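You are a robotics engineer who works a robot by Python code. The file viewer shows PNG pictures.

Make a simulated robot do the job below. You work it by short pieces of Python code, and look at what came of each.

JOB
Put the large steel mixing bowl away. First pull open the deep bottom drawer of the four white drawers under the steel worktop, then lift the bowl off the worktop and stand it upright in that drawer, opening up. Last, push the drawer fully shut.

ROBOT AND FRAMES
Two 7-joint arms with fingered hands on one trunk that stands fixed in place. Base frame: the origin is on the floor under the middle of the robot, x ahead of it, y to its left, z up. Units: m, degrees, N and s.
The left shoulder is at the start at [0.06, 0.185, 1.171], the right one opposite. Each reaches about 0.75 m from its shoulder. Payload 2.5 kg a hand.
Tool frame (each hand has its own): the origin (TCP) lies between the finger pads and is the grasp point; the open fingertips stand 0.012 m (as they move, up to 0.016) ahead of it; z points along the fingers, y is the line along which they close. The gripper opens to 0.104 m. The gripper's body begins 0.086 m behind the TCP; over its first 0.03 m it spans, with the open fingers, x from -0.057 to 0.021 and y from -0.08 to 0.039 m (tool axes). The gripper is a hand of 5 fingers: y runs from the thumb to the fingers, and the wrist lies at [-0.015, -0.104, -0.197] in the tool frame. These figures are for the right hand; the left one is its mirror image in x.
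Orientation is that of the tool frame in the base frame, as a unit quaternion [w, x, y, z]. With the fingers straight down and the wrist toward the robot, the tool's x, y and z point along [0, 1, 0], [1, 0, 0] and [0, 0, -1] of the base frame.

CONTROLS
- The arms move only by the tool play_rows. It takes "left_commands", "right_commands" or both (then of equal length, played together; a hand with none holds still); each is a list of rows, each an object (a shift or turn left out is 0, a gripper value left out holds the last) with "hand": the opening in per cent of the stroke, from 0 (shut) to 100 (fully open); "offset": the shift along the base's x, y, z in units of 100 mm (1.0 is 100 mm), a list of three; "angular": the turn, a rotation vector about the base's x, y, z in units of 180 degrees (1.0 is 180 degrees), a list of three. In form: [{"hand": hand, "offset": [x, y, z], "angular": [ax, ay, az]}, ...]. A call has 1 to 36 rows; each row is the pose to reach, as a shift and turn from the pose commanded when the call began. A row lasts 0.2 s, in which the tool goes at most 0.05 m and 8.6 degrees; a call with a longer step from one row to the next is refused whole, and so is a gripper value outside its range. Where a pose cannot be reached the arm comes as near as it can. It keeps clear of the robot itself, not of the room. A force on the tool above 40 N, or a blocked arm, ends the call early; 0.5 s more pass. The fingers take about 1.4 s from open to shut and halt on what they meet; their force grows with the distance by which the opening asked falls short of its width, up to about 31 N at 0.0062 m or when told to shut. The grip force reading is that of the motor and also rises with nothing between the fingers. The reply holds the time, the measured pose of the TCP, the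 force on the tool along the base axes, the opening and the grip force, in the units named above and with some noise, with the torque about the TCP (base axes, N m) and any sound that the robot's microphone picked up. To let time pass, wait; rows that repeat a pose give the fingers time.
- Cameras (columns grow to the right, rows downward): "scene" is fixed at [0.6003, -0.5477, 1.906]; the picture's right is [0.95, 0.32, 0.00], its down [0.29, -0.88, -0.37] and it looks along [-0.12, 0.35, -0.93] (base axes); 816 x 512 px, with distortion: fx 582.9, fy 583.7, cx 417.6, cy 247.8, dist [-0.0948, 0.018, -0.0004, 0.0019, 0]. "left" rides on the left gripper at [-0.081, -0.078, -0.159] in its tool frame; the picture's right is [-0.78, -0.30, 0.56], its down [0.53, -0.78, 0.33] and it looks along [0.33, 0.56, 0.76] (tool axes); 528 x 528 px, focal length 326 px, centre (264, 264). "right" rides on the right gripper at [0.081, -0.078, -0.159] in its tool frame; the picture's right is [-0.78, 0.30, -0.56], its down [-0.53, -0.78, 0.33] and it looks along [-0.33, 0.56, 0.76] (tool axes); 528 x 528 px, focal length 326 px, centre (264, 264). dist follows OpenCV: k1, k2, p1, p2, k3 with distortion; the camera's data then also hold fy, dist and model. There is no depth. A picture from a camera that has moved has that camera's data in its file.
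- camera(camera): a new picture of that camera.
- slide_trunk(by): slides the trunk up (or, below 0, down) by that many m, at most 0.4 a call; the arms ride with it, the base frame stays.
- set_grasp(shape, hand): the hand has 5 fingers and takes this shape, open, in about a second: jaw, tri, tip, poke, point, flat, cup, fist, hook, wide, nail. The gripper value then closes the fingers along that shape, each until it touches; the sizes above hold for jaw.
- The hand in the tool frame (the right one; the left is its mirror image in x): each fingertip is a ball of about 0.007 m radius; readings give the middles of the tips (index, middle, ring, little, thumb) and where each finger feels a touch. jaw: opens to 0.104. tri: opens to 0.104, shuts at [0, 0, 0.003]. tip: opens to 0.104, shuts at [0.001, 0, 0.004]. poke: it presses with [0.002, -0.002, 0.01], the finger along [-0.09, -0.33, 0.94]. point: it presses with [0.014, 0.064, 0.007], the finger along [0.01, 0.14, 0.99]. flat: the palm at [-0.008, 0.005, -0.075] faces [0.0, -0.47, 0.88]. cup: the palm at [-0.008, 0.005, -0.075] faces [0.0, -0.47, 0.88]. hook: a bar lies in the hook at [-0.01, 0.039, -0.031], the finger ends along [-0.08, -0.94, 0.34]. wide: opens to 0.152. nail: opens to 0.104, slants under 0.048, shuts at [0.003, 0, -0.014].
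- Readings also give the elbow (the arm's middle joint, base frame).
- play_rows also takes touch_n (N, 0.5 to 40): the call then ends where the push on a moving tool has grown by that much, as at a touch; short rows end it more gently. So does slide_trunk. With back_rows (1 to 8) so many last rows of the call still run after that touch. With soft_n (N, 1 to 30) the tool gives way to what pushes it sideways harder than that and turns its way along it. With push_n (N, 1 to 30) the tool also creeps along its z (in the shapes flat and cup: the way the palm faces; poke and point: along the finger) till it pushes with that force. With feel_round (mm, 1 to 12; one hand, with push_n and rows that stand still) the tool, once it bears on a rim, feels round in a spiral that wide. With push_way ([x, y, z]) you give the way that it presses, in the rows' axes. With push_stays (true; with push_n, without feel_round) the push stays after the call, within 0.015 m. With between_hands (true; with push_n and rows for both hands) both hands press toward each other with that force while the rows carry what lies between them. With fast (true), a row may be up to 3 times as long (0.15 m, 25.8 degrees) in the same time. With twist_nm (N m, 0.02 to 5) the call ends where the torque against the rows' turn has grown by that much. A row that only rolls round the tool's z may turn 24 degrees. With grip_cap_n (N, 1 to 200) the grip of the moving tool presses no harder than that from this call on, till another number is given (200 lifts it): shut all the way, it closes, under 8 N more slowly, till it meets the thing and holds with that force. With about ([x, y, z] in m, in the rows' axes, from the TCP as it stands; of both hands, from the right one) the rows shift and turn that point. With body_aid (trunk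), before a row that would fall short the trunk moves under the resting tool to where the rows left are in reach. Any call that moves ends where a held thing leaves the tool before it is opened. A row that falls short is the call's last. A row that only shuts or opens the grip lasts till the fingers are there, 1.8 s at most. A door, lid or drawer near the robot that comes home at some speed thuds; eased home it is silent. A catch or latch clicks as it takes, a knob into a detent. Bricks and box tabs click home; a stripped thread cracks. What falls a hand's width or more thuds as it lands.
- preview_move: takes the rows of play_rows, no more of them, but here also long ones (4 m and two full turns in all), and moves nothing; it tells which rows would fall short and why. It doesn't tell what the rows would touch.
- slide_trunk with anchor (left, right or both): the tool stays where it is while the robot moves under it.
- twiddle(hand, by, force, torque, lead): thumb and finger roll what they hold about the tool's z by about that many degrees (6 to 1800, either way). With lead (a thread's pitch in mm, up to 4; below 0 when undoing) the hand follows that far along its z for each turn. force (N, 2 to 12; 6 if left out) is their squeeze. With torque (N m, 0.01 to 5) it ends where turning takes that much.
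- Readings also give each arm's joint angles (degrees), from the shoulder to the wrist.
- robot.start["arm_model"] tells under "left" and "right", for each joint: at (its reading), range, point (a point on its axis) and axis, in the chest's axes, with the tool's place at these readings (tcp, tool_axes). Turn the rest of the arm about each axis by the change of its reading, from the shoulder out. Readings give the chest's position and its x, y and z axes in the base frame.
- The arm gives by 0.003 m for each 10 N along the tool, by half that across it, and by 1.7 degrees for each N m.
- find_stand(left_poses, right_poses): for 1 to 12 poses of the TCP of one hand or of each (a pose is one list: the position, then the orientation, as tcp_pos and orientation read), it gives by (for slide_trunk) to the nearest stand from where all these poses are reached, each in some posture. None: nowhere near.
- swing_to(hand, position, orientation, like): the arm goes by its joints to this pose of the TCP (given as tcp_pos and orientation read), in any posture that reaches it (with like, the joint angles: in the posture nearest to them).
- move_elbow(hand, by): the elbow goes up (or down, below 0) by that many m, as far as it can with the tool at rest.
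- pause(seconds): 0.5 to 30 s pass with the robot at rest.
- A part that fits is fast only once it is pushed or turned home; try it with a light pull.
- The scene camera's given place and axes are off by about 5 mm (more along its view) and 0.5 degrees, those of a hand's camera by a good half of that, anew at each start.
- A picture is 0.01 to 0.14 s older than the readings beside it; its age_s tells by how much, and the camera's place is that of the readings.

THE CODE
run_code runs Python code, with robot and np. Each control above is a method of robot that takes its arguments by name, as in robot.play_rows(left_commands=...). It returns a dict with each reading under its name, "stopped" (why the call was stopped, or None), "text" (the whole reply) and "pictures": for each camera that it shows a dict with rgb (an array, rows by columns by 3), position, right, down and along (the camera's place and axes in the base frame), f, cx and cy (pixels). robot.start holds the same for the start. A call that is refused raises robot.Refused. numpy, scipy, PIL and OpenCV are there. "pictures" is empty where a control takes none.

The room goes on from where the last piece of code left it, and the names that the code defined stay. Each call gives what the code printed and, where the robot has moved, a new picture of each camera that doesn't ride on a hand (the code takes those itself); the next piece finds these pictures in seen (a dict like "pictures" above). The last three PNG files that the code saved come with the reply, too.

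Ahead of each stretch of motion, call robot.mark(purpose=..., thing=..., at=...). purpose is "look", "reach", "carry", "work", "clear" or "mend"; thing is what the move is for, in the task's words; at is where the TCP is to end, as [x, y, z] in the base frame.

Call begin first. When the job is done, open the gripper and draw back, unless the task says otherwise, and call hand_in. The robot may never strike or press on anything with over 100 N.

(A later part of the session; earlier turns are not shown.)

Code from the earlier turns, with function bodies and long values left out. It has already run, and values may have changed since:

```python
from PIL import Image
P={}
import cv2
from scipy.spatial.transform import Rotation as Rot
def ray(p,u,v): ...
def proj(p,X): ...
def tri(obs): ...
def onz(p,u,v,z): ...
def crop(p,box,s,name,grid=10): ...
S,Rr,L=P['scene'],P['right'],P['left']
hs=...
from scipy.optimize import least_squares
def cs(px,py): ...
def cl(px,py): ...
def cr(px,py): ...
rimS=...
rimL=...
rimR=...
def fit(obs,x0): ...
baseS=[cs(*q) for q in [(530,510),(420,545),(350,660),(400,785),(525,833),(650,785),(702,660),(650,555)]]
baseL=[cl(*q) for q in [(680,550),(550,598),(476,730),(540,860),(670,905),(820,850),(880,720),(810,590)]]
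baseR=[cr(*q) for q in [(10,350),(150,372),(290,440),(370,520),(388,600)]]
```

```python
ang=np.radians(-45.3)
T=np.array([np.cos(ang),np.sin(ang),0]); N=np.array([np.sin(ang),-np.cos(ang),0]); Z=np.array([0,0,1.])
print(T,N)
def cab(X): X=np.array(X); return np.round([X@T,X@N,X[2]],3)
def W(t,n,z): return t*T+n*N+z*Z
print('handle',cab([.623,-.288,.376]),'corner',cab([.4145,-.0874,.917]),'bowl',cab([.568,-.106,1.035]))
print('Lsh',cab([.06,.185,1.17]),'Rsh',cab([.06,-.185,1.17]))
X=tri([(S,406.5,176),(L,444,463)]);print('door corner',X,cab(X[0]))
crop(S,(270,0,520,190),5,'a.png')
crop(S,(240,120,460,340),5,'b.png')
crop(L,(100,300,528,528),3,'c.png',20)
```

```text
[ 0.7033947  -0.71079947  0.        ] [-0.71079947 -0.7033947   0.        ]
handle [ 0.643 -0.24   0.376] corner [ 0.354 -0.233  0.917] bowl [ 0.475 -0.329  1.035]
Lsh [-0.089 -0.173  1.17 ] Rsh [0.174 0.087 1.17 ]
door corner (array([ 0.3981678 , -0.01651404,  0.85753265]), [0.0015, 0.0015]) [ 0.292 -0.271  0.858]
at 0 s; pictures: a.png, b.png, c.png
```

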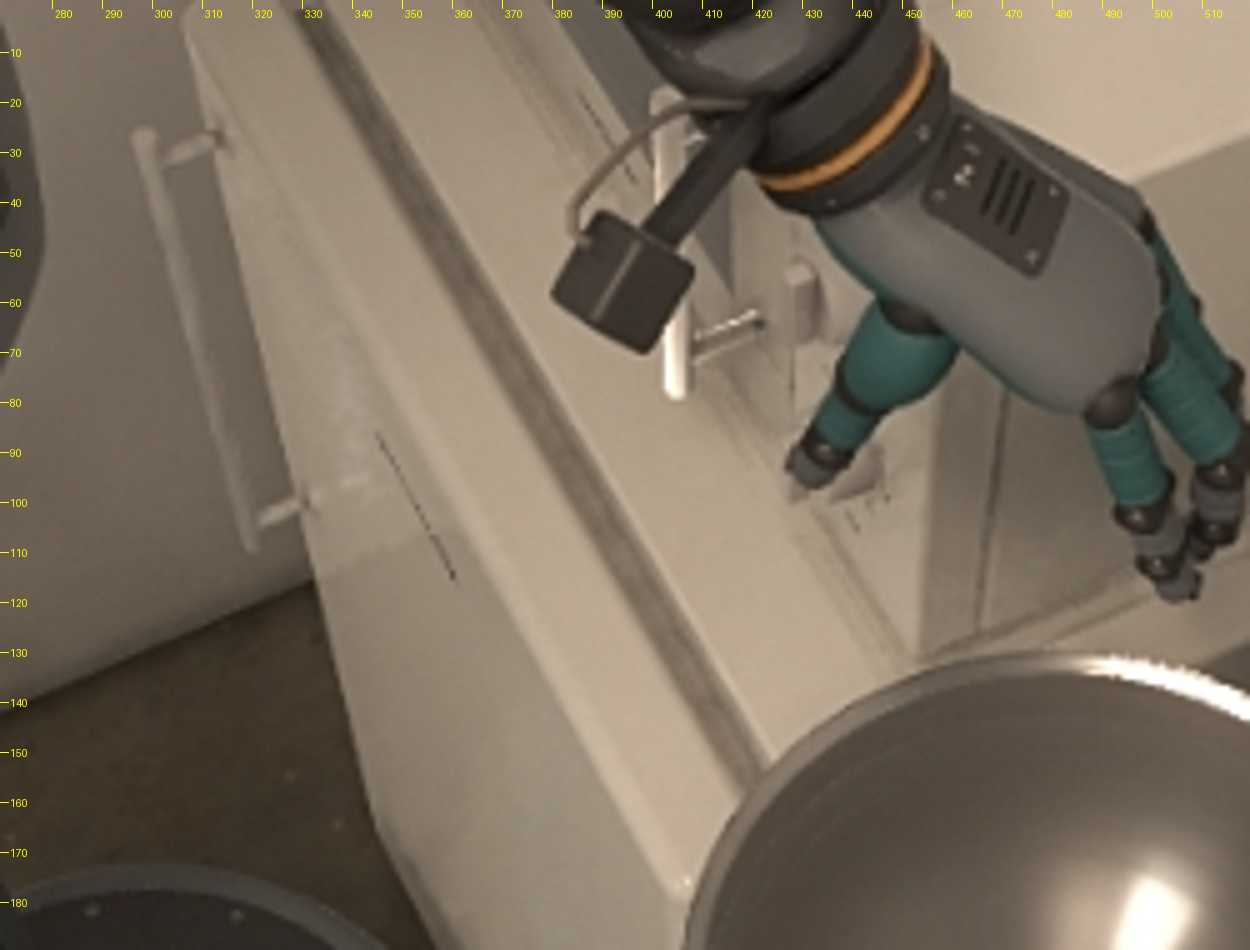

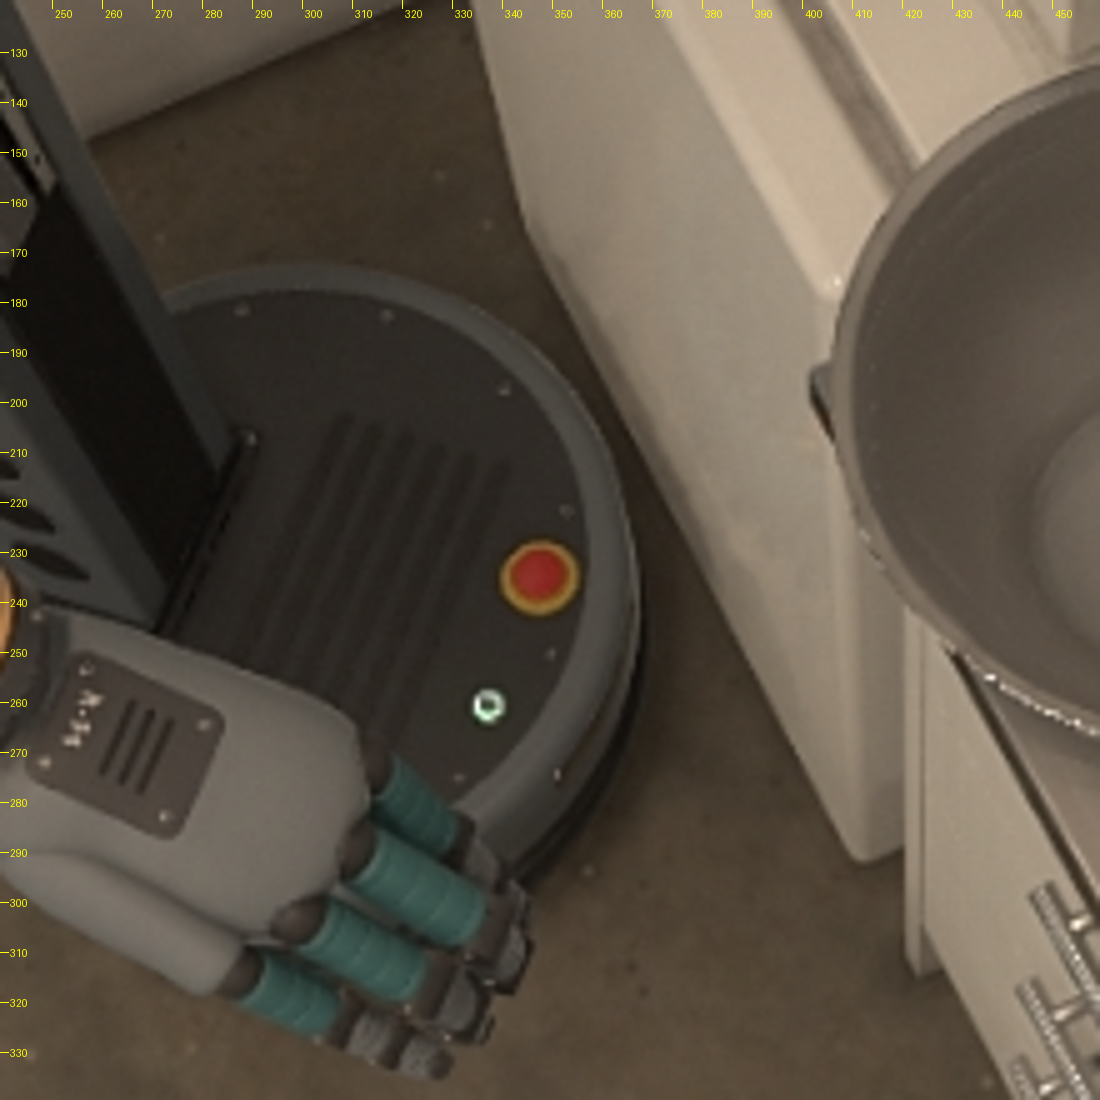

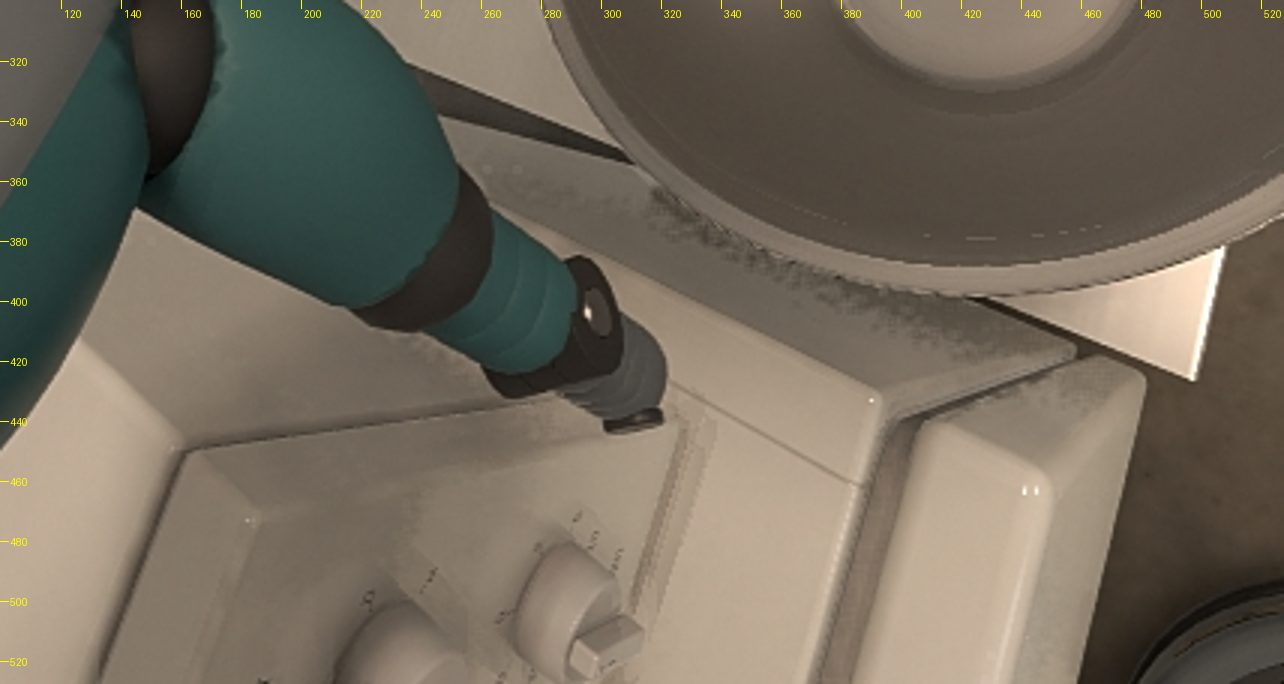

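```python
def onplane(p,u,v,axis,val):
    o,d=ray(p,u,v);return o+d*(val-o@axis)/(d@axis)
print('fridge bottom',cab(onplane(S,411,292,N,-.26)),cab(onplane(S,345,166,N,-.26)), cab(onz(S,411,292,0.02)),cab(onz(S,345,166,0.02)))
print('fridge top far',cab(onz(S,307,5,.86)),cab(onz(S,404,178,.86)))
for n in(-.25,-.26,-.27):print('post bases',n,cab(onplane(S,313,27,N,n)),cab(onplane(S,331,100,N,n)))
for n in(-.21,-.22,-.23):print('handle',n,cab(onplane(S,298,27,N,n)),cab(onplane(S,320,110,N,n)))
print('wall',[cab(onz(S,*q,0)) for q in [(332,115),(258,147),(160,190),(22,253)]])
print('cab side foot',cab(onz(S,423,314.5,0)))
# microwave
X=tri([(S,455,130),(L,327,433)]);print('mw corner low?',cab(X[0]),X[1])
X=tri([(S,429,53),(L,302,514)]);print('knob',cab(X[0]),X[1])
for z in (1.05,1.1,1.15,1.2): print(z,cab(onz(L,186,470,z)),cab(onz(L,162,450,z)),cab(onz(S,500,35,z)),cab(onz(S,625,0,z)))
for z in (0,.3,.45,.6,.75): print('brown',z,[ (np.round(onz(Rr,*q,z)[:2],2),cab(onz(Rr,*q,z))[:2]) for q in [(298,435),(203,503),(420,445)]])
for z in (.2,.25,.3):print('base',z,[np.round(onz(S,*q,z),3) for q in [(367,240),(300,172),(350,280)]])
print('drawer gaps', [cab(onplane(Rr,*q,N,-.275)) for q in [(50,213),(252,201),(50,246),(223,227),(50,269),(200,247),(172,274),(50,299),(271,184.5)]])
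print('posts', [cab(onplane(Rr,*q,N,-.275)) for q in [(87,228.5),(166.5,221.5),(77.5,255.5),(147.5,246),(71,273.5)]])
```

```text
fridge bottom [ 0.323 -0.26   0.165] [-0.204 -0.26   0.12 ] [ 0.282 -0.278  0.02 ] [-0.261 -0.272  0.02 ]
fridge top far [-0.223 -0.261  0.86 ] [ 0.295 -0.266  0.86 ]
post bases -0.25 [-0.161 -0.25   0.852] [-0.143 -0.25   0.588]
post bases -0.26 [-0.208 -0.26   0.802] [-0.189 -0.26   0.525]
post bases -0.27 [-0.254 -0.27   0.751] [-0.235 -0.27   0.462]
handle -0.21 [-0.129 -0.21   0.904] [-0.123 -0.21   0.594]
handle -0.22 [-0.185 -0.22   0.844] [-0.178 -0.22   0.516]
handle -0.23 [-0.24  -0.23   0.785] [-0.234 -0.23   0.438]
wall [array([-0.503, -0.319,  0.   ]), array([-0.498, -0.009,  0.   ]), array([-0.493,  0.389,  0.   ]), array([-0.484,  0.94 ,  0.   ])]
cab side foot [ 0.365 -0.282  0.   ]
mw corner low? [ 0.27  -0.389  0.912] [0.0038, 0.0038]
knob [ 0.36  -0.262  1.294] [0.0191, 0.0191]
1.05 [ 0.208 -0.455  1.05 ] [ 0.206 -0.495  1.05 ] [ 0.196 -0.517  1.05 ] [ 0.224 -0.784  1.05 ]
1.1 [ 0.239 -0.413  1.1  ] [ 0.237 -0.446  1.1  ] [ 0.232 -0.489  1.1  ] [ 0.258 -0.74   1.1  ]
1.15 [ 0.27  -0.372  1.15 ] [ 0.269 -0.397  1.15 ] [ 0.268 -0.462  1.15 ] [ 0.292 -0.697  1.15 ]
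1.2 [ 0.301 -0.33   1.2  ] [ 0.3   -0.348  1.2  ] [ 0.304 -0.434  1.2  ] [ 0.327 -0.654  1.2  ]
brown 0 [(array([ 0.55, -1.33]), array([1.333, 0.541])), (array([ 0.21, -0.98]), array([0.841, 0.541])), (array([ 0.8 , -2.21]), array([2.134, 0.992]))]
brown 0.3 [(array([ 0.49, -1.09]), array([1.121, 0.417])), (array([ 0.23, -0.82]), array([0.743, 0.417])), (array([ 0.68, -1.77]), array([1.738, 0.764]))]
brown 0.45 [(array([ 0.46, -0.97]), array([1.016, 0.355])), (array([ 0.24, -0.74]), array([0.694, 0.355])), (array([ 0.62, -1.55]), array([1.539, 0.65 ]))]
brown 0.6 [(array([ 0.43, -0.85]), array([0.91 , 0.293])), (array([ 0.25, -0.67]), array([0.645, 0.294])), (array([ 0.56, -1.33]), array([1.341, 0.536]))]
brown 0.75 [(array([ 0.4 , -0.73]), array([0.804, 0.232])), (array([ 0.25, -0.59]), array([0.596, 0.232])), (array([ 0.5 , -1.11]), array([1.143, 0.422]))]
base 0.2 [array([0.229, 0.062, 0.2  ]), array([-0.069,  0.221,  0.2  ]), array([ 0.225, -0.08 ,  0.2  ])]
base 0.25 [array([0.24 , 0.044, 0.25 ]), array([-0.049,  0.198,  0.25 ]), array([ 0.236, -0.093,  0.25 ])]
base 0.3 [array([0.25 , 0.026, 0.3  ]), array([-0.03 ,  0.176,  0.3  ]), array([ 0.247, -0.107,  0.3  ])]
drawer gaps [array([ 0.498, -0.275,  0.729]), array([ 0.918, -0.275,  0.73 ]), array([ 0.505, -0.275,  0.583]), array([ 0.917, -0.275,  0.58 ]), array([ 0.512, -0.275,  0.438]), array([ 0.912, -0.275,  0.432]), array([ 0.919, -0.275,  0.155]), array([ 0.526, -0.275,  0.146]), array([ 0.921, -0.275,  0.808])]
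posts [array([ 0.563, -0.275,  0.653]), array([ 0.725, -0.275,  0.653]), array([ 0.562, -0.275,  0.506]), array([ 0.724, -0.275,  0.506]), array([ 0.561, -0.275,  0.375])]
at 0 s; pictures: none, as the robot has not moved
```

```python
AM=robot.start['arm_model']
CH0=np.array(robot.start['chest position']); CA=np.array(robot.start['chest axes']).T
def fk(side,q,chest=None,ca=None):
    m=AM[side]; chest=CH0 if chest is None else np.array(chest); ca=CA if ca is None else ca
    R=np.eye(3);t=np.zeros(3);pts=[];axs=[]
    for i in range(7):
        p=np.array(m['point'][i]);a=np.array(m['axis'][i]);a=a/np.linalg.norm(a)
        pts.append(R@p+t);axs.append(R@a)
        Ri=Rot.from_rotvec(a*np.radians(q[i]-m['at'][i])).as_matrix()
        t=R@(p-Ri@p)+t;R=R@Ri
    tcp=R@np.array(m['tcp'])+t; Rt=R@np.array(m['tool_axes']).T
    return ca@tcp+chest, ca@Rt, np.array(pts)@ca.T+chest, np.array(axs)@ca.T
for s in('left','right'):
    a=fk(s,AM[s]['at']);print(s,np.round(a[0],4),np.round(a[2],3),np.linalg.norm(np.diff(a[2],axis=0),axis=1))
    print(np.round(proj(S,a[2]),1))
    print('zero',np.round(fk(s,[0]*7)[2],3),np.round(fk(s,[0]*7)[3],2),np.round(fk(s,[0]*7)[0],3),np.round(fk(s,[0]*7)[1],2))
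crop(S,(90,0,300,210),5,'a.png')
crop(S,(10,90,260,320),4,'b.png')
```

```text
left [ 0.5008 -0.0164  1.16  ] [[ 5.900e-02  1.260e-01  1.172e+00]
 [ 5.900e-02  1.860e-01  1.172e+00]
 [ 1.320e-01  2.030e-01  1.202e+00]
 [ 3.060e-01  2.240e-01  1.277e+00]
 [ 3.460e-01  1.570e-01  1.307e+00]
 [ 3.960e-01 -1.000e-03  1.357e+00]
 [ 4.290e-01 -1.000e-03  1.313e+00]] [0.0602002  0.0810281  0.19002435 0.08399722 0.17341534 0.05500272]
[[244.6 -32.8]
 [259.4 -56.3]
 [297.7 -69.1]
 [395.3 -95.6]
 [405.5 -78.9]
 [401.  -22.7]
 [425.5   8.7]]
zero [[0.059 0.126 1.172]
 [0.059 0.186 1.172]
 [0.059 0.186 1.091]
 [0.079 0.186 0.902]
 [0.059 0.186 0.82 ]
 [0.059 0.186 0.647]
 [0.059 0.186 0.592]] [[ 0. -1.  0.]
 [ 1. -0.  0.]
 [-0. -0.  1.]
 [ 0. -1. -0.]
 [-0. -0.  1.]
 [ 0. -1. -0.]
 [ 0. -0.  1.]] [0.024 0.171 0.426] [[ 0.   0.8 -0.6]
 [ 1.  -0.   0. ]
 [-0.  -0.6 -0.8]]
right [ 0.365  -0.3763  1.1436] [[ 0.059 -0.124  1.172]
 [ 0.059 -0.184  1.172]
 [ 0.053 -0.265  1.178]
 [ 0.053 -0.453  1.204]
 [ 0.122 -0.446  1.251]
 [ 0.26  -0.391  1.341]
 [ 0.293 -0.391  1.297]] [0.0602002  0.08092441 0.19011505 0.08401074 0.17345465 0.05502189]
[[176.6  78.8]
 [158.4 109.5]
 [127.5 149.6]
 [ 53.  256.6]
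 [ 79.1 254.8]
 [165.9 218.4]
 [206.1 242.6]]
zero [[ 0.059 -0.124  1.172]
 [ 0.059 -0.184  1.172]
 [ 0.059 -0.184  1.091]
 [ 0.079 -0.184  0.902]
 [ 0.059 -0.184  0.82 ]
 [ 0.06  -0.184  0.647]
 [ 0.059 -0.184  0.591]] [[ 0. -1.  0.]
 [-1. -0. -0.]
 [ 0.  0. -1.]
 [ 0. -1. -0.]
 [ 0.  0. -1.]
 [ 0. -1. -0.]
 [ 0.  0. -1.]] [ 0.024 -0.169  0.426] [[-0.   0.8 -0.6]
 [ 1.   0.   0. ]
 [ 0.  -0.6 -0.8]]
at 0 s; pictures: a.png, b.png
```

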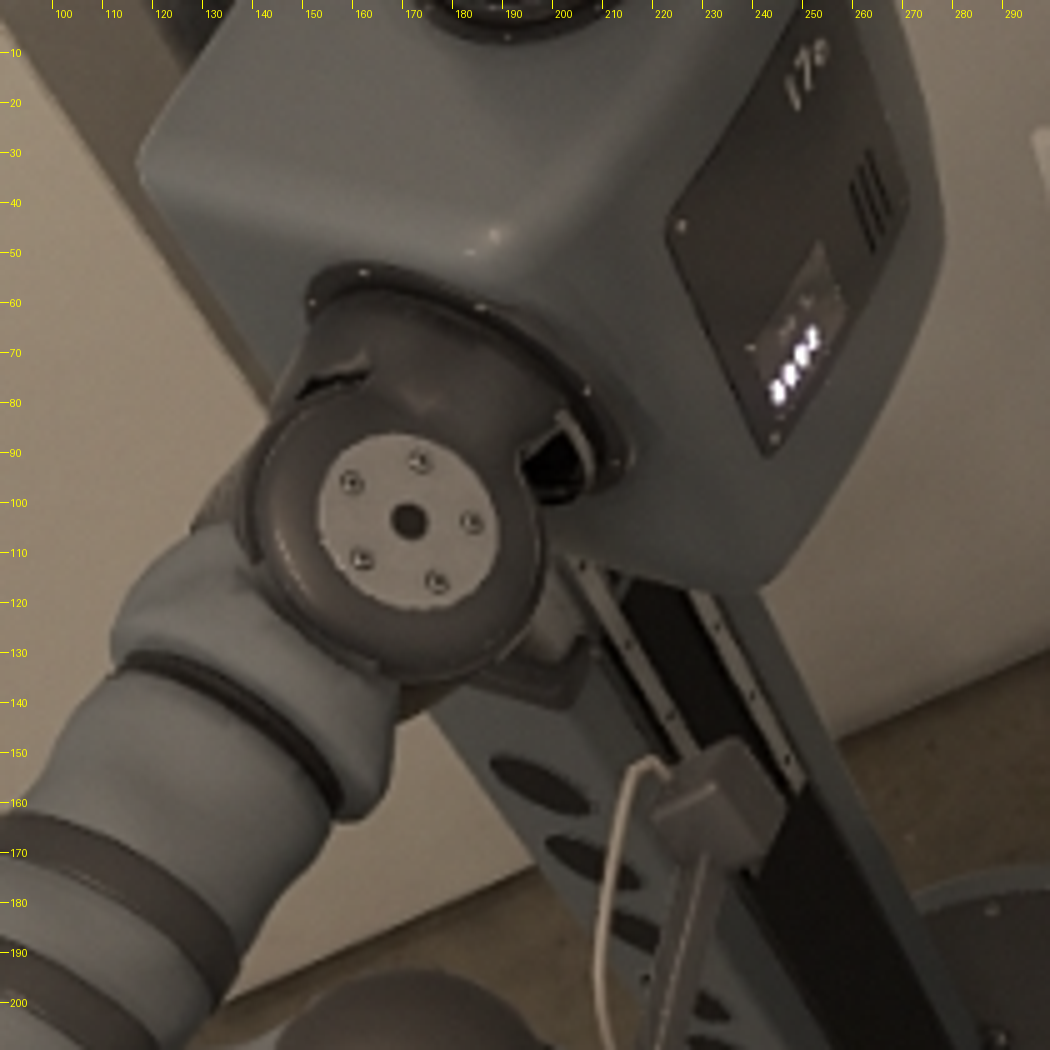

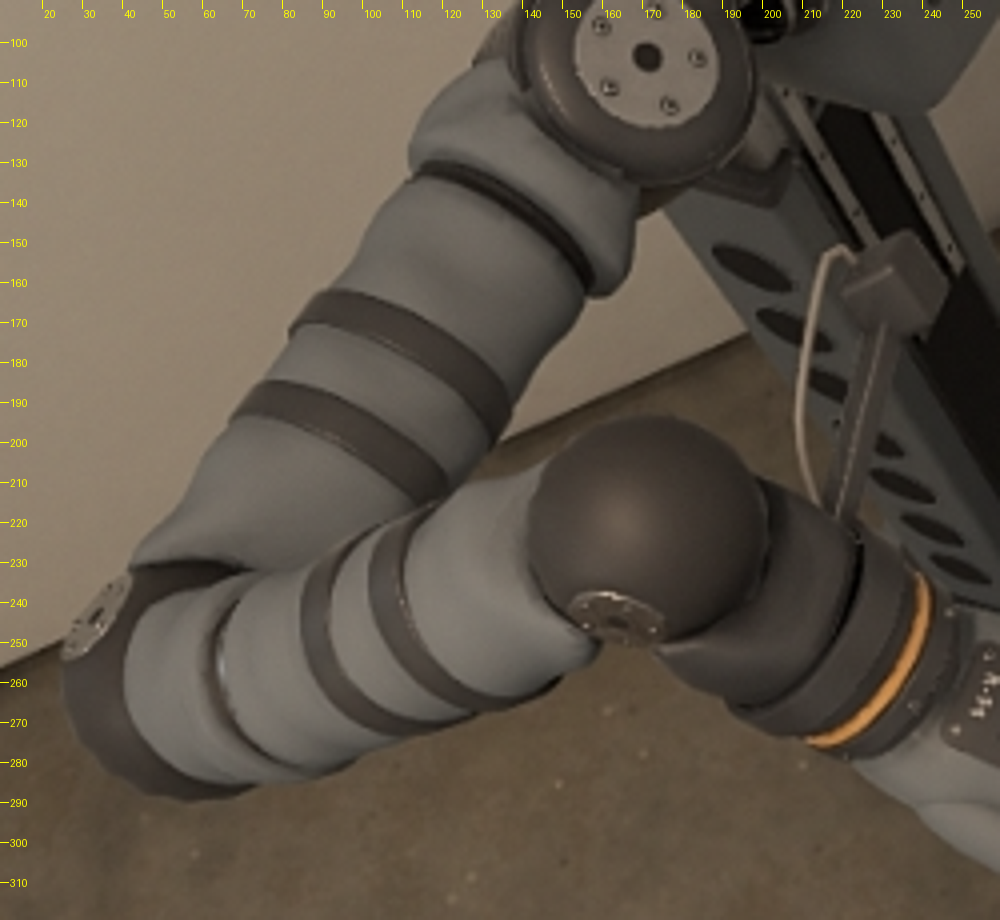

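```python
X=tri([(S,410,291),(L,480.5,425)]);print('door bottom corner',cab(X[0]),X[1])
print('door front edge in left pic',cab(onz(L,450,465,.85)),cab(onz(L,437,527,.85)))
def quat(R):
    q=Rot.from_matrix(R).as_quat(); q=np.r_[q[3],q[:3]]; return q if q[np.argmax(abs(q))]>0 else -q
def rmat(q): return Rot.from_quat([q[1],q[2],q[3],q[0]]).as_matrix()
def chest(h): return np.array([CH0[0],CH0[1],h])
def ik(side,p,R,h,q0,w=1e-4,elbow=None):
    rg=np.array(AM[side]['range'])
    def res(q):
        a=fk(side,q,chest(h))
        r=[(a[0]-p)*10,Rot.from_matrix(a[1]@R.T).as_rotvec()*2,w*(q-np.array(q0))]
        return np.concatenate(r)
    s=least_squares(res,np.clip(q0,rg[:,0]+2.1,rg[:,1]-2.1),bounds=(rg[:,0]+2,rg[:,1]-2))
    return s.x,np.linalg.norm(s.fun[:3])/10,np.degrees(np.linalg.norm(s.fun[3:6])/2)
for q in ([166,-8,-125,60,75,-70,66],[166,-8,-125,55,90,-60,66],[165,-10,-120,60,110,-70,66],[165,-10,-120,60,140,-70,66]):
    a=fk('left',q,chest(.70))
    print(q,'tcp',cab(a[0]),'\n elbow',cab(a[2][3]),'wrist',cab(a[2][5]),'tool y',cab(a[1][:,1]),'z',cab(a[1][:,2]),'cam',cab(a[0]+a[1]@[-.081,-.078,-.159]),'looks',cab(a[1]@[.33,.56,.76]))
def Rhandle(th,yaw):
    th=np.radians(th)
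    z=-N*np.cos(th)-Z*np.sin(th); y=-N*np.sin(th)+Z*np.cos(th); x=np.cross(y,z)
    R=np.stack([x,y,z],1)
    return R@Rot.from_rotvec([0,-np.radians(yaw),0]).as_matrix()
qr=AM['right']['at']
for th,yaw in((50,0),(55,15),(55,25)):
    R=Rhandle(th,yaw);print(th,yaw,cab(R[:,2]))
    poses=[list(W(.62,n,.376))+list(quat(R)) for n in(-.245,-.1,.05,.16)]
    print(robot.find_stand(right_poses=poses))
    for h in(.66,.7,.74,.78):
        print(h,[ (round(r[1],3),int(r[0][3])) for r in [ik('right',np.array(p[:3]),R,h,[30,40,0,40,60,0,0]) for p in poses]])
```

```text
door bottom corner [ 0.298 -0.268  0.094] [0.0005, 0.0005]
door front edge in left pic [ 0.291 -0.265  0.85 ] [ 0.227 -0.263  0.85 ]
[166, -8, -125, 60, 75, -70, 66] tcp [ 0.342 -0.356  1.051] 
 elbow [ 0.001 -0.189  0.954] wrist [ 0.24  -0.158  1.041] tool y [ 0.331 -0.309  0.892] z [ 0.278 -0.871 -0.405] cam [ 0.345 -0.163  1.03 ] looks [ 0.099 -0.961  0.259]
[166, -8, -125, 55, 90, -60, 66] tcp [ 0.378 -0.33   1.041] 
 elbow [ 0.001 -0.189  0.954] wrist [ 0.232 -0.162  1.061] tool y [ 0.365 -0.407  0.837] z [ 0.491 -0.68  -0.545] cam [ 0.336 -0.14   1.058] looks [ 0.316 -0.946  0.071]
[165, -10, -120, 60, 110, -70, 66] tcp [ 0.385 -0.269  0.921] 
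 elbow [ 0.01  -0.183  0.951] wrist [ 0.247 -0.132  1.031] tool y [ 0.551 -0.639  0.536] z [ 0.35  -0.406 -0.844] cam [ 0.348 -0.102  1.013] looks [ 0.325 -0.882 -0.341]
[165, -10, -120, 60, 140, -70, 66] tcp [ 0.381 -0.18   0.858] 
 elbow [ 0.01  -0.183  0.951] wrist [ 0.247 -0.132  1.031] tool y [ 0.677 -0.727  0.118] z [ 0.266  0.091 -0.96 ] cam [ 0.341 -0.082  1.022] looks [ 0.354 -0.563 -0.747]
50 0 [ 0.    -0.643 -0.766]
{'stopped': None, 'text': 'by: None', 'by': None, 'pictures': {}}
0.66 [(np.float64(0.0), 27), (np.float64(0.0), 42), (np.float64(0.002), 8), (np.float64(0.023), 8)]
0.7 [(np.float64(0.004), 8), (np.float64(0.0), 24), (np.float64(0.04), 63), (np.float64(0.03), 8)]
0.74 [(np.float64(0.014), 8), (np.float64(0.006), 8), (np.float64(0.018), 8), (np.float64(0.037), 8)]
0.78 [(np.float64(0.025), 8), (np.float64(0.016), 8), (np.float64(0.027), 8), (np.float64(0.045), 8)]
55 15 [ 0.259 -0.554 -0.791]
{'stopped': None, 'text': 'by: -0.7', 'by': -0.7, 'pictures': {}}
0.66 [(np.float64(0.0), 62), (np.float64(0.0), 71), (np.float64(0.0), 58), (np.float64(0.013), 46)]
0.7 [(np.float64(0.0), 53), (np.float64(0.0), 63), (np.float64(0.0), 48), (np.float64(0.006), 8)]
0.74 [(np.float64(0.0), 40), (np.float64(0.0), 52), (np.float64(0.0), 33), (np.float64(0.014), 8)]
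0.78 [(np.float64(0.001), 8), (np.float64(0.0), 36), (np.float64(0.004), 8), (np.float64(0.023), 8)]
55 25 [ 0.423 -0.52  -0.742]
{'stopped': None, 'text': 'by: -0.7', 'by': -0.7, 'pictures': {}}
0.66 [(np.float64(0.0), 72), (np.float64(0.0), 81), (np.float64(0.0), 70), (np.float64(0.0), 45)]
0.7 [(np.float64(0.0), 64), (np.float64(0.0), 74), (np.float64(0.0), 62), (np.float64(0.0), 31)]
0.74 [(np.float64(0.0), 53), (np.float64(0.0), 64), (np.float64(0.0), 51), (np.float64(0.004), 8)]
0.78 [(np.float64(0.0), 37), (np.float64(0.0), 51), (np.float64(0.0), 34), (np.float64(0.013), 8)]
at 0 s; pictures: scene
```

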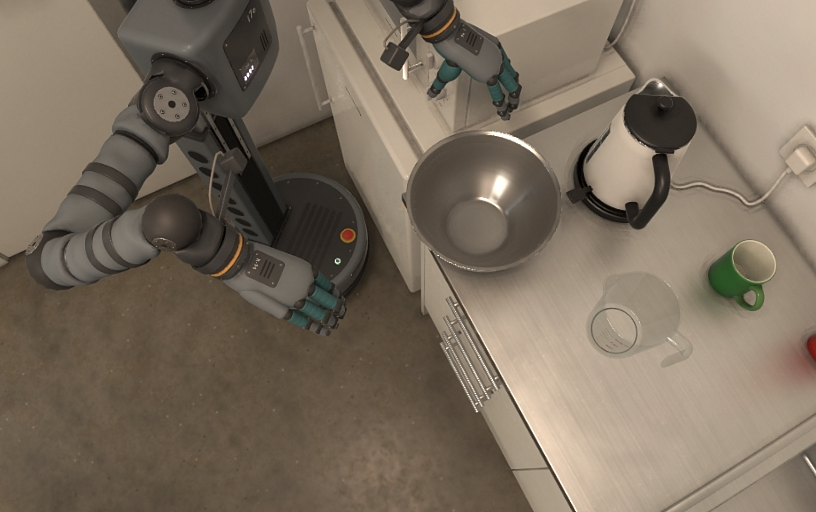

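```python
for th,yaw in((55,15),(55,25),(62,20),(62,30)):
    R=Rhandle(th,yaw)
    print(th,yaw,[robot.find_stand(right_poses=[list(W(.60,n,.376))+list(quat(R))])['by'] for n in(-.245,-.1,.05,.12,.16)])
def Rbowl(az,tilt):
    az=np.radians(az);tilt=np.radians(tilt)
    o=np.array([np.cos(az),np.sin(az),0])
    z=-Z*np.cos(tilt)-o*np.sin(tilt); y=o*np.cos(tilt)-Z*np.sin(tilt)
    return np.stack([np.cross(y,z),y,z],1),o
for az in(0,-45,-90,-135,180,135):
    R,o=Rbowl(az,15)
    a=robot.find_stand(right_poses=[list(np.array([.568,-.106,z])+.12*o)+list(quat(R)) for z in(1.01,1.08)])['by']
    b=robot.find_stand(right_poses=[list(W(.58,-.07,.27)+.12*o)+list(quat(R))])['by']
    print(az,a,b)
```

```text
55 15 [-0.6, -0.6, -0.7, -0.7, -0.7]
55 25 [-0.6, -0.5, -0.6, -0.7, -0.7]
62 20 [-0.6, -0.5, -0.6, -0.7, -0.7]
62 30 [-0.5, -0.5, -0.5, -0.6, -0.7]
0 None None
-45 None -0.7
-90 0.1 -0.7
-135 0.1 -0.6
180 0.1 -0.5
135 None -0.5
at 0 s; pictures: scene
```

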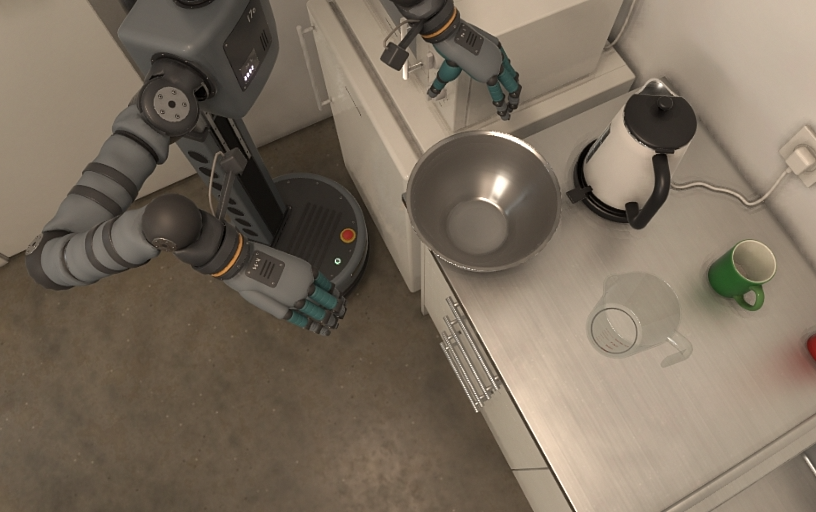

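```python
state=robot.start
def pose(side,st=None):
    st=st or state
    return np.array(st[side+'_tcp_pos']),rmat(st[side+'_orientation'])
def row(p0,R0,p,R,hand=None):
    r={'offset':[float(x) for x in (np.array(p)-p0)*10],'angular':[float(x) for x in Rot.from_matrix(R@R0.T).as_rotvec()/np.pi]}
    if hand is not None:r['hand']=float(hand)
    return r
p0,R0=pose('right')
for h in(.66,.72):
  for th,yaw in((55,20),(60,25)):
    R=Rhandle(th,yaw);dz=1.1716-h
    rows=[row(p0,R0,W(.60,n,.376+dz),R) for n in(-.12,-.245,-.1,.05,.12,.16)]
    print(h,th,yaw,robot.preview_move(right_commands=rows)['text'])
for az in(-90,-135,180):
    R,o=Rbowl(az,15)
    rows=[row(p0,R0,np.array([.568,-.106,z])+.12*o,R) for z in(1.1,1.01,1.07)]+[row(p0,R0,W(.58,-.07,z)+.12*o,R) for z in(1.07,.9,.27+.45)]
    print(az,robot.preview_move(right_commands=rows)['text'])
```

```text
0.66 55 20 right hand would fall short: row 1, 2, 3, 4 (row 1: joint 5 at its end (1 is at the shoulder); short by 0.067 m and 13.0 degrees; another posture of the arm reaches the last pose; with body_aid the robot looks for a place from which the rows are in reach)
right fingertips at the last pose, as now bent (base frame): [[0.34, -0.499, 0.916], [0.35, -0.512, 0.921], [0.356, -0.527, 0.929], [0.351, -0.542, 0.946], [0.274, -0.572, 0.851]]
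0.66 60 25 right hand would fall short: row 2, 3 (row 2: joint 1 at its end (1 is at the shoulder); short by 0.094 m and 0.0 degrees; another posture of the arm reaches the last pose; with body_aid the robot looks for a place from which the rows are in reach)
right fingertips at the last pose, as now bent (base frame): [[0.342, -0.498, 0.911], [0.352, -0.511, 0.917], [0.357, -0.524, 0.927], [0.352, -0.538, 0.946], [0.272, -0.574, 0.856]]
0.72 55 20 right hand would fall short: row 1, 2, 3, 4, 5, 6 (row 1: the arm can't take that pose from this posture; short by 0.107 m and 17.0 degrees; another posture of the arm reaches the last pose; with body_aid the robot looks for a place from which the rows are in reach)
right fingertips at the last pose, as now bent (base frame): [[0.34, -0.499, 0.856], [0.35, -0.512, 0.861], [0.356, -0.527, 0.869], [0.351, -0.542, 0.886], [0.274, -0.572, 0.791]]
0.72 60 25 every row is in reach
right fingertips at the last pose, as now bent (base frame): [[0.342, -0.498, 0.851], [0.352, -0.511, 0.857], [0.357, -0.524, 0.867], [0.352, -0.538, 0.886], [0.272, -0.574, 0.796]]
-90 every row is in reach
right fingertips at the last pose, as now bent (base frame): [[0.463, -0.537, 0.701], [0.446, -0.538, 0.7], [0.429, -0.539, 0.704], [0.414, -0.542, 0.723], [0.457, -0.424, 0.733]]
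-135 every row is in reach
right fingertips at the last pose, as now bent (base frame): [[0.337, -0.49, 0.701], [0.325, -0.479, 0.7], [0.312, -0.467, 0.704], [0.299, -0.459, 0.723], [0.413, -0.406, 0.733]]
180 every row is in reach
right fingertips at the last pose, as now bent (base frame): [[0.282, -0.368, 0.701], [0.281, -0.351, 0.7], [0.28, -0.334, 0.704], [0.277, -0.319, 0.723], [0.394, -0.362, 0.733]]
at 0 s; pictures: scene
```

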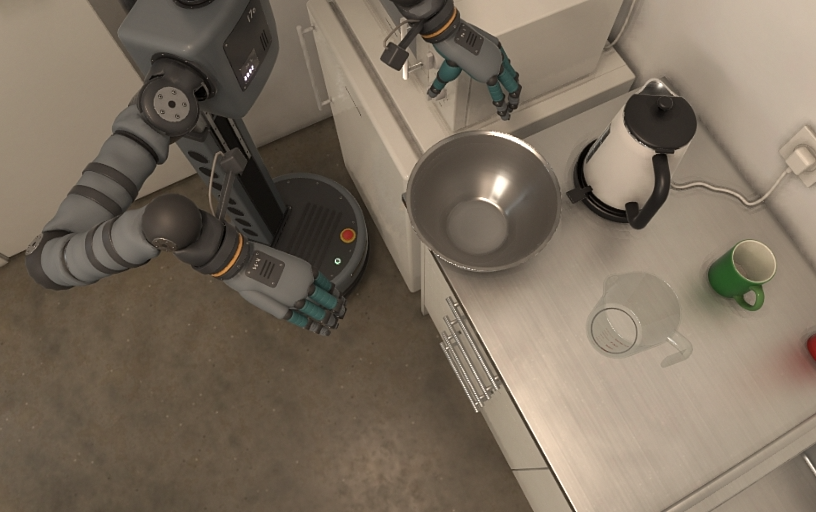

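```python
def ik_sw(side,p,R,h,sw,q0):
    # sw: elbow swivel, 0 = elbow straight down, 90 = outward
    rg=np.array(AM[side]['range']);sg=-1 if side=='right' else 1
    def res(q):
        a=fk(side,q,chest(h));s,e,w=a[2][1],a[2][3],a[2][5]
        u=(w-s)/np.linalg.norm(w-s);d=-Z-(-Z@u)*u;d/=np.linalg.norm(d);o=np.cross(u,d)*sg
        v=e-s; an=np.arctan2(v@o,v@d)
        return np.concatenate([(a[0]-p)*10,Rot.from_matrix(a[1]@R.T).as_rotvec()*2,[.2*(an-np.radians(sw))]])
    s=least_squares(res,np.clip(q0,rg[:,0]+1.1,rg[:,1]-1.1),bounds=(rg[:,0]+1,rg[:,1]-1))
    return s.x,np.linalg.norm(s.fun)
def swivel(side,q):
    sg=-1 if side=='right' else 1
    a=fk(side,q);s,e,w=a[2][1],a[2][3],a[2][5]
    u=(w-s)/np.linalg.norm(w-s);d=-Z-(-Z@u)*u;d/=np.linalg.norm(d);o=np.cross(u,d)*sg
    v=e-s;return np.degrees(np.arctan2(v@o,v@d))
print(swivel('right',qr))
np.set_printoptions(suppress=True,linewidth=160)
for h,th,yaw in((.70,55,20),(.72,60,25)):
  R=Rhandle(th,yaw)
  for sw in(30,70,110):
    q=np.array([30,50,0,50,90,-40,0.]);print(h,th,yaw,'sw',sw)
    for n in(-.245,-.15,-.05,.05,.16):
        q,e=ik_sw('right',W(.6,n,.376),R,h,sw,q);print('   ',n,np.round(q),round(e,3),cab(fk('right',q,chest(h))[2][3]))
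```

```text
70.49280018198402
0.7 55 20 sw 30
    -0.245 [ 22.  27.  -2.  67.  89. -40. -85.] 0.0 [0.337 0.096 0.485]
    -0.15 [  9.  30.  15.  75.  92. -52. -89.] 0.0 [0.311 0.144 0.474]
    -0.05 [  1.  31.  33.  75.  97. -66. -96.] 0.0 [0.293 0.178 0.475]
    0.05 [  -3.   36.   47.   64.  100.  -81. -104.] 0.0 [0.295 0.205 0.489]
    0.16 [  -2.   50.   57.   35.  100.  -97. -120.] 0.0 [0.33  0.236 0.537]
0.7 55 20 sw 70
    -0.245 [  32.   47.  -42.   67.  139.  -19. -104.] 0.0 [0.388 0.137 0.544]
    -0.15 [  10.   53.  -18.   75.  136.  -29. -105.] 0.0 [0.357 0.203 0.539]
    -0.05 [ -10.   53.    8.   75.  136.  -44. -109.] 0.0 [0.322 0.246 0.54 ]
    0.05 [ -20.   52.   25.   64.  137.  -62. -115.] 0.0 [0.303 0.267 0.545]
    0.16 [ -15.   58.   29.   35.  138.  -86. -126.] 0.0 [0.326 0.265 0.565]
0.7 55 20 sw 110
    -0.245 [  39.   51.  -56.   68.  163.  -16. -120.] 0.103 [0.402 0.139 0.565]
    -0.15 [  17.   61.  -36.   76.  163.  -24. -122.] 0.088 [0.377 0.209 0.571]
    -0.05 [ -10.   65.   -8.   75.  163.  -38. -125.] 0.073 [0.345 0.259 0.58 ]
    0.05 [ -27.   64.   11.   65.  163.  -56. -127.] 0.06 [0.322 0.283 0.588]
    0.16 [ -20.   65.    9.   35.  163.  -82. -133.] 0.05 [0.333 0.274 0.588]
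0.72 60 25 sw 30
    -0.245 [ 21.  26.  -4.  70.  79. -35. -82.] 0.0 [0.329 0.095 0.499]
    -0.15 [  7.  28.  14.  79.  85. -46. -89.] 0.0 [0.3   0.144 0.488]
    -0.05 [ -2.  29.  32.  79.  91. -61. -97.] 0.0 [0.278 0.177 0.487]
    0.05 [  -6.   32.   48.   70.   95.  -75. -107.] 0.0 [0.277 0.202 0.498]
    0.16 [  -7.   43.   60.   46.   97.  -90. -121.] 0.0 [0.305 0.233 0.534]
0.72 60 25 sw 70
    -0.245 [ 31.  46. -44.  70. 122. -12. -92.] 0.0 [0.385 0.135 0.559]
    -0.15 [   9.   52.  -19.   79.  126.  -22. -100.] 0.0 [0.352 0.203 0.554]
    -0.05 [ -12.   52.    7.   79.  130.  -36. -109.] 0.0 [0.313 0.249 0.554]
    0.05 [ -23.   50.   26.   70.  133.  -54. -117.] 0.0 [0.288 0.271 0.558]
    0.16 [ -23.   53.   35.   46.  135.  -76. -128.] 0.0 [0.3   0.276 0.573]
0.72 60 25 sw 110
    -0.245 [  40.   50.  -61.   70.  163.   -7. -123.] 0.097 [0.402 0.135 0.585]
    -0.15 [  18.   61.  -39.   79.  163.  -15. -127.] 0.083 [0.377 0.208 0.59 ]
    -0.05 [ -12.   65.  -10.   79.  163.  -29. -130.] 0.067 [0.341 0.261 0.6  ]
    0.05 [ -31.   63.   12.   70.  163.  -46. -133.] 0.053 [0.313 0.289 0.608]
    0.16 [ -31.   63.   16.   46.  163.  -70. -137.] 0.043 [0.313 0.29  0.608]
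at 0 s; pictures: none, as the robot has not moved
```

```python
BOX={'fridge':([-.26,-.85,0],[.30,-.262,.865]),'fr_handle':([-.24,-.262,.45],[-.16,-.21,.86]),
     'micro':([-.22,-.8,.86],[.275,-.365,1.16]),'mw_handle':([.0,-.37,.9],[.2,-.325,1.14]),
     'top':([.35,-.87,.865],[2.5,-.23,.912]),'cab':([.36,-.87,0],[2.5,-.272,.87]),'handles':([.54,-.275,.49],[.75,-.232,.81]),
     'wall':([-1,-1,0],[-.49,2,2.5]),'brown':([.82,.53,0],[1.4,1.2,1.]),
     'bowl':([.36,-.44,.91],[.59,-.21,1.04]),'kettle':([.4,-.68,.91],[.64,-.47,1.16]),'jug':([.68,-.5,.91],[.86,-.33,1.08])}
def spheres(side,q,h):
    tcp,R,pts,ax=fk(side,q,chest(h));m=-1 if side=='left' else 1
    sp=[(pts[1],.06,'shoulder')]
    for f in np.linspace(.25,1,6): sp.append((pts[1]+(pts[3]-pts[1])*f,.05,'upper'))
    for f in np.linspace(.2,1,6): sp.append((pts[3]+(pts[5]-pts[3])*f,.045,'fore'))
    for c,r,nm in[((-.015,-.06,-.14),.042,'hand'),((-.015,-.02,-.10),.042,'hand'),((-.015,.02,-.06),.035,'hand'),((.081,-.078,-.159),.025,'cam'),((0,-.06,0),.01,'thumb'),((.006,.06,0),.012,'index'),((-.04,.06,-.01),.015,'little')]:
        sp.append((tcp+R@(np.array(c)*[m,1,1]),r,nm))
    return sp
def clear(side,q,h,skip=()):
    out=[]
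    for c,r,nm in spheres(side,q,h):
        c=np.array([c@T,c@N,c[2]])
        for k,(lo,hi) in BOX.items():
            if k in skip: continue
            out.append((round(float(np.linalg.norm(np.maximum(np.maximum(np.array(lo)-c,c-np.array(hi)),0))-r),3),nm,k))
    out.sort(); res=[];seen_=set()
    for o in out:
        if o[1:] not in seen_: seen_.add(o[1:]);res.append(o)
    return res[:3]
ql0=np.array(AM['left']['at'])
for qL in ([166,-12,-118,45,110,-80,66],[167,-13,-115,42,120,-85,66],[167,-13,-115,42,140,-90,66]):
    a=fk('left',qL,chest(.70))
    print(qL,'tcp',cab(a[0]),'elbow',cab(a[2][3]),'wrist',cab(a[2][5]),'cam',cab(a[0]+a[1]@[-.081,-.078,-.159]),'looks',cab(a[1]@[.33,.56,.76]))
    for h in(.9,.8,.7,.64):print('  ',h,clear('left',qL,h))
    for f in(0,.1,.2,.4,.7,1):
        q=ql0+(np.array(qL)-ql0)*f;print('   f',f,np.round(fk('left',q)[0],3),clear('left',q,1.1716)[:2])
```

```text
[166, -12, -118, 45, 110, -80, 66] tcp [ 0.358 -0.272  0.985] elbow [ 0.013 -0.173  0.95 ] wrist [ 0.224 -0.124  1.086] cam [ 0.329 -0.108  1.085] looks [ 0.256 -0.893 -0.37 ]
   0.9 [(0.028, 'shoulder', 'fr_handle'), (0.036, 'shoulder', 'fridge'), (0.08, 'little', 'micro')]
   0.8 [(0.017, 'thumb', 'bowl'), (0.019, 'shoulder', 'fr_handle'), (0.029, 'shoulder', 'fridge')]
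   0.7 [(-0.012, 'index', 'bowl'), (-0.003, 'hand', 'bowl'), (0.002, 'little', 'bowl')]
   0.64 [(-0.012, 'index', 'bowl'), (-0.003, 'hand', 'bowl'), (0.002, 'little', 'bowl')]
   f 0 [ 0.501 -0.016  1.16 ] [(0.045, 'little', 'kettle'), (0.049, 'upper', 'micro')]
   f 0.1 [ 0.501 -0.024  1.181] [(0.055, 'little', 'kettle'), (0.063, 'upper', 'mw_handle')]
   f 0.2 [ 0.501 -0.03   1.203] [(0.072, 'little', 'kettle'), (0.077, 'upper', 'mw_handle')]
   f 0.4 [ 0.5   -0.04   1.253] [(0.098, 'upper', 'mw_handle'), (0.113, 'upper', 'micro')]
   f 0.7 [ 0.486 -0.051  1.346] [(0.12, 'shoulder', 'mw_handle'), (0.122, 'upper', 'mw_handle')]
   f 1 [ 0.445 -0.063  1.456] [(0.12, 'shoulder', 'mw_handle'), (0.132, 'shoulder', 'micro')]
[167, -13, -115, 42, 120, -85, 66] tcp [ 0.352 -0.225  0.966] elbow [ 0.012 -0.165  0.95 ] wrist [ 0.214 -0.108  1.097] cam [ 0.317 -0.084  1.095] looks [ 0.294 -0.793 -0.534]
   0.9 [(0.028, 'shoulder', 'fr_handle'), (0.036, 'shoulder', 'fridge'), (0.083, 'upper', 'fridge')]
   0.8 [(0.019, 'shoulder', 'fr_handle'), (0.029, 'shoulder', 'fridge'), (0.037, 'little', 'bowl')]
   0.7 [(-0.012, 'index', 'bowl'), (0.0, 'hand', 'bowl'), (0.002, 'little', 'bowl')]
   0.64 [(-0.012, 'index', 'bowl'), (0.0, 'hand', 'bowl'), (0.002, 'little', 'bowl')]
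   f 0 [ 0.501 -0.016  1.16 ] [(0.045, 'little', 'kettle'), (0.049, 'upper', 'micro')]
   f 0.1 [ 0.497 -0.024  1.181] [(0.058, 'little', 'kettle'), (0.064, 'upper', 'mw_handle')]
   f 0.2 [ 0.494 -0.032  1.203] [(0.077, 'little', 'kettle'), (0.078, 'upper', 'mw_handle')]
   f 0.4 [ 0.484 -0.046  1.253] [(0.099, 'upper', 'mw_handle'), (0.114, 'upper', 'micro')]
   f 0.7 [ 0.458 -0.066  1.339] [(0.12, 'shoulder', 'mw_handle'), (0.123, 'upper', 'mw_handle')]
   f 1 [ 0.407 -0.092  1.437] [(0.12, 'shoulder', 'mw_handle'), (0.132, 'shoulder', 'micro')]
[167, -13, -115, 42, 140, -90, 66] tcp [ 0.338 -0.162  0.919] elbow [ 0.012 -0.165  0.95 ] wrist [ 0.214 -0.108  1.097] cam [ 0.313 -0.069  1.089] looks [ 0.277 -0.558 -0.782]
   0.9 [(0.028, 'shoulder', 'fr_handle'), (0.036, 'shoulder', 'fridge'), (0.069, 'little', 'bowl')]
   0.8 [(-0.008, 'index', 'bowl'), (0.005, 'little', 'bowl'), (0.018, 'hand', 'bowl')]
   0.7 [(-0.008, 'index', 'bowl'), (-0.001, 'little', 'top'), (0.005, 'little', 'bowl')]
   0.64 [(-0.005, 'little', 'top'), (0.006, 'hand', 'bowl'), (0.011, 'hand', 'top')]
   f 0 [ 0.501 -0.016  1.16 ] [(0.045, 'little', 'kettle'), (0.049, 'upper', 'micro')]
   f 0.1 [ 0.49  -0.026  1.177] [(0.062, 'little', 'kettle'), (0.064, 'upper', 'mw_handle')]
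   f 0.2 [ 0.48  -0.035  1.196] [(0.078, 'upper', 'mw_handle'), (0.082, 'little', 'kettle')]
   f 0.4 [ 0.456 -0.053  1.238] [(0.099, 'upper', 'mw_handle'), (0.11, 'little', 'micro')]
   f 0.7 [ 0.413 -0.085  1.311] [(0.12, 'shoulder', 'mw_handle'), (0.123, 'upper', 'mw_handle')]
   f 1 [ 0.353 -0.127  1.391] [(0.12, 'shoulder', 'mw_handle'), (0.132, 'shoulder', 'micro')]
at 0 s; pictures: none, as the robot has not moved
```

```python
for qL in ([166,-12,-116,50,90,-30,66],[166,-12,-114,45,100,-35,66],[165,-12,-114,50,80,-30,66]):
    a=fk('left',qL,chest(.70))
    print(qL,'tcp',cab(a[0]),'elbow',cab(a[2][3]),'wrist',cab(a[2][5]),'cam',cab(a[0]+a[1]@[-.081,-.078,-.159]),'looks',cab(a[1]@[.33,.56,.76]))
    for h in(.8,.7,.64):print('  ',h,[c for c in clear('left',qL,h,skip=('fr_handle',))])
    for f in(.1,.4,.7,1):
        q=ql0+(np.array(qL)-ql0)*f;print('   f',f,np.round(fk('left',q)[0],3),clear('left',q,1.1716)[:2])
H=.70; RH=Rhandle(55,20)
pre=W(.585,-.15,.43)
qP,e=ik_sw('right',pre,RH,H,35,[10,30,15,75,92,-52,-89]);print(np.round(qP),e)
for f in np.linspace(0,1,6):
    q=np.array(qr)+(qP-np.array(qr))*f;print(f,cab(fk('right',q)[0]),clear('right',q,1.1716)[:2])
for h in(1.1,1,.9,.8,.7):print(h,clear('right',qP,h))
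a=fk('right',qP,chest(H));print('cam',cab(a[0]+a[1]@[.081,-.078,-.159]),cab(a[1]@[-.33,.56,.76]))
```

```text
[166, -12, -116, 50, 90, -30, 66] tcp [ 0.449 -0.159  1.093] elbow [ 0.012 -0.172  0.95 ] wrist [ 0.231 -0.112  1.068] cam [ 0.302 -0.033  1.07 ] looks [ 0.786 -0.552  0.278]
   0.8 [(0.029, 'shoulder', 'fridge'), (0.039, 'upper', 'fridge'), (0.101, 'thumb', 'bowl')]
   0.7 [(0.029, 'shoulder', 'fridge'), (0.039, 'upper', 'fridge'), (0.042, 'thumb', 'bowl')]
   0.64 [(0.027, 'hand', 'bowl'), (0.029, 'shoulder', 'fridge'), (0.039, 'upper', 'fridge')]
   f 0.1 [ 0.511 -0.04   1.189] [(0.063, 'little', 'kettle'), (0.063, 'upper', 'mw_handle')]
   f 0.4 [ 0.527 -0.104  1.295] [(0.098, 'upper', 'mw_handle'), (0.113, 'upper', 'micro')]
   f 0.7 [ 0.507 -0.158  1.426] [(0.12, 'shoulder', 'mw_handle'), (0.122, 'upper', 'mw_handle')]
   f 1 [ 0.429 -0.207  1.565] [(0.12, 'shoulder', 'mw_handle'), (0.132, 'shoulder', 'micro')]
[166, -12, -114, 45, 100, -35, 66] tcp [ 0.438 -0.159  1.105] elbow [ 0.012 -0.171  0.951] wrist [ 0.219 -0.112  1.088] cam [ 0.289 -0.034  1.108] looks [ 0.796 -0.585  0.158]
   0.8 [(0.029, 'shoulder', 'fridge'), (0.039, 'upper', 'fridge'), (0.103, 'upper', 'mw_handle')]
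   0.7 [(0.029, 'shoulder', 'fridge'), (0.039, 'upper', 'fridge'), (0.055, 'thumb', 'bowl')]
   0.64 [(0.027, 'hand', 'bowl'), (0.029, 'shoulder', 'fridge'), (0.039, 'upper', 'fridge')]
   f 0.1 [ 0.509 -0.039  1.189] [(0.063, 'little', 'kettle'), (0.063, 'upper', 'mw_handle')]
   f 0.4 [ 0.521 -0.101  1.294] [(0.099, 'upper', 'mw_handle'), (0.113, 'upper', 'micro')]
   f 0.7 [ 0.501 -0.154  1.427] [(0.12, 'shoulder', 'mw_handle'), (0.122, 'upper', 'mw_handle')]
   f 1 [ 0.421 -0.199  1.576] [(0.12, 'shoulder', 'mw_handle'), (0.132, 'shoulder', 'micro')]
[165, -12, -114, 50, 80, -30, 66] tcp [ 0.448 -0.16   1.105] elbow [ 0.015 -0.174  0.949] wrist [ 0.234 -0.11   1.066] cam [ 0.307 -0.033  1.06 ] looks [ 0.756 -0.536  0.376]
   0.8 [(0.029, 'shoulder', 'fridge'), (0.039, 'upper', 'fridge'), (0.101, 'upper', 'mw_handle')]
   0.7 [(0.029, 'shoulder', 'fridge'), (0.035, 'thumb', 'bowl'), (0.038, 'upper', 'fridge')]
   0.64 [(0.029, 'shoulder', 'fridge'), (0.032, 'hand', 'bowl'), (0.035, 'thumb', 'bowl')]
   f 0.1 [ 0.514 -0.039  1.191] [(0.063, 'little', 'kettle'), (0.063, 'upper', 'mw_handle')]
   f 0.4 [ 0.534 -0.101  1.305] [(0.098, 'upper', 'mw_handle'), (0.113, 'upper', 'micro')]
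   f 0.7 [ 0.512 -0.155  1.44 ] [(0.12, 'shoulder', 'mw_handle'), (0.121, 'upper', 'mw_handle')]
   f 1 [ 0.429 -0.206  1.576] [(0.12, 'shoulder', 'mw_handle'), (0.132, 'shoulder', 'micro')]
[  5.  34.  15.  89.  88. -50. -74.] 1.5097815699468808e-12
0.0 [0.524 0.005 1.144] [(0.186, 'index', 'bowl'), (0.216, 'little', 'bowl')]
0.2 [ 0.539 -0.054  1.114] [(0.117, 'index', 'bowl'), (0.137, 'little', 'bowl')]
0.4 [ 0.552 -0.103  1.079] [(0.061, 'index', 'bowl'), (0.076, 'little', 'bowl')]
0.6000000000000001 [ 0.565 -0.138  1.034] [(0.013, 'index', 'bowl'), (0.029, 'little', 'bowl')]
0.8 [ 0.578 -0.155  0.977] [(-0.009, 'index', 'bowl'), (0.012, 'little', 'bowl')]
1.0 [ 0.585 -0.15   0.902] [(-0.002, 'index', 'bowl'), (0.023, 'little', 'bowl')]
1.1 [(0.018, 'index', 'top'), (0.029, 'little', 'top'), (0.031, 'little', 'bowl')]
1 [(0.02, 'index', 'handles'), (0.031, 'little', 'handles'), (0.06, 'index', 'cab')]
0.9 [(0.02, 'index', 'handles'), (0.031, 'little', 'handles'), (0.06, 'index', 'cab')]
0.8 [(0.02, 'index', 'handles'), (0.031, 'little', 'handles'), (0.06, 'index', 'cab')]
0.7 [(0.03, 'index', 'handles'), (0.032, 'little', 'handles'), (0.06, 'index', 'cab')]
cam [ 0.455 -0.016  0.485] [ 0.57  -0.804 -0.171]
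at 0 s; pictures: none, as the robot has not moved
```

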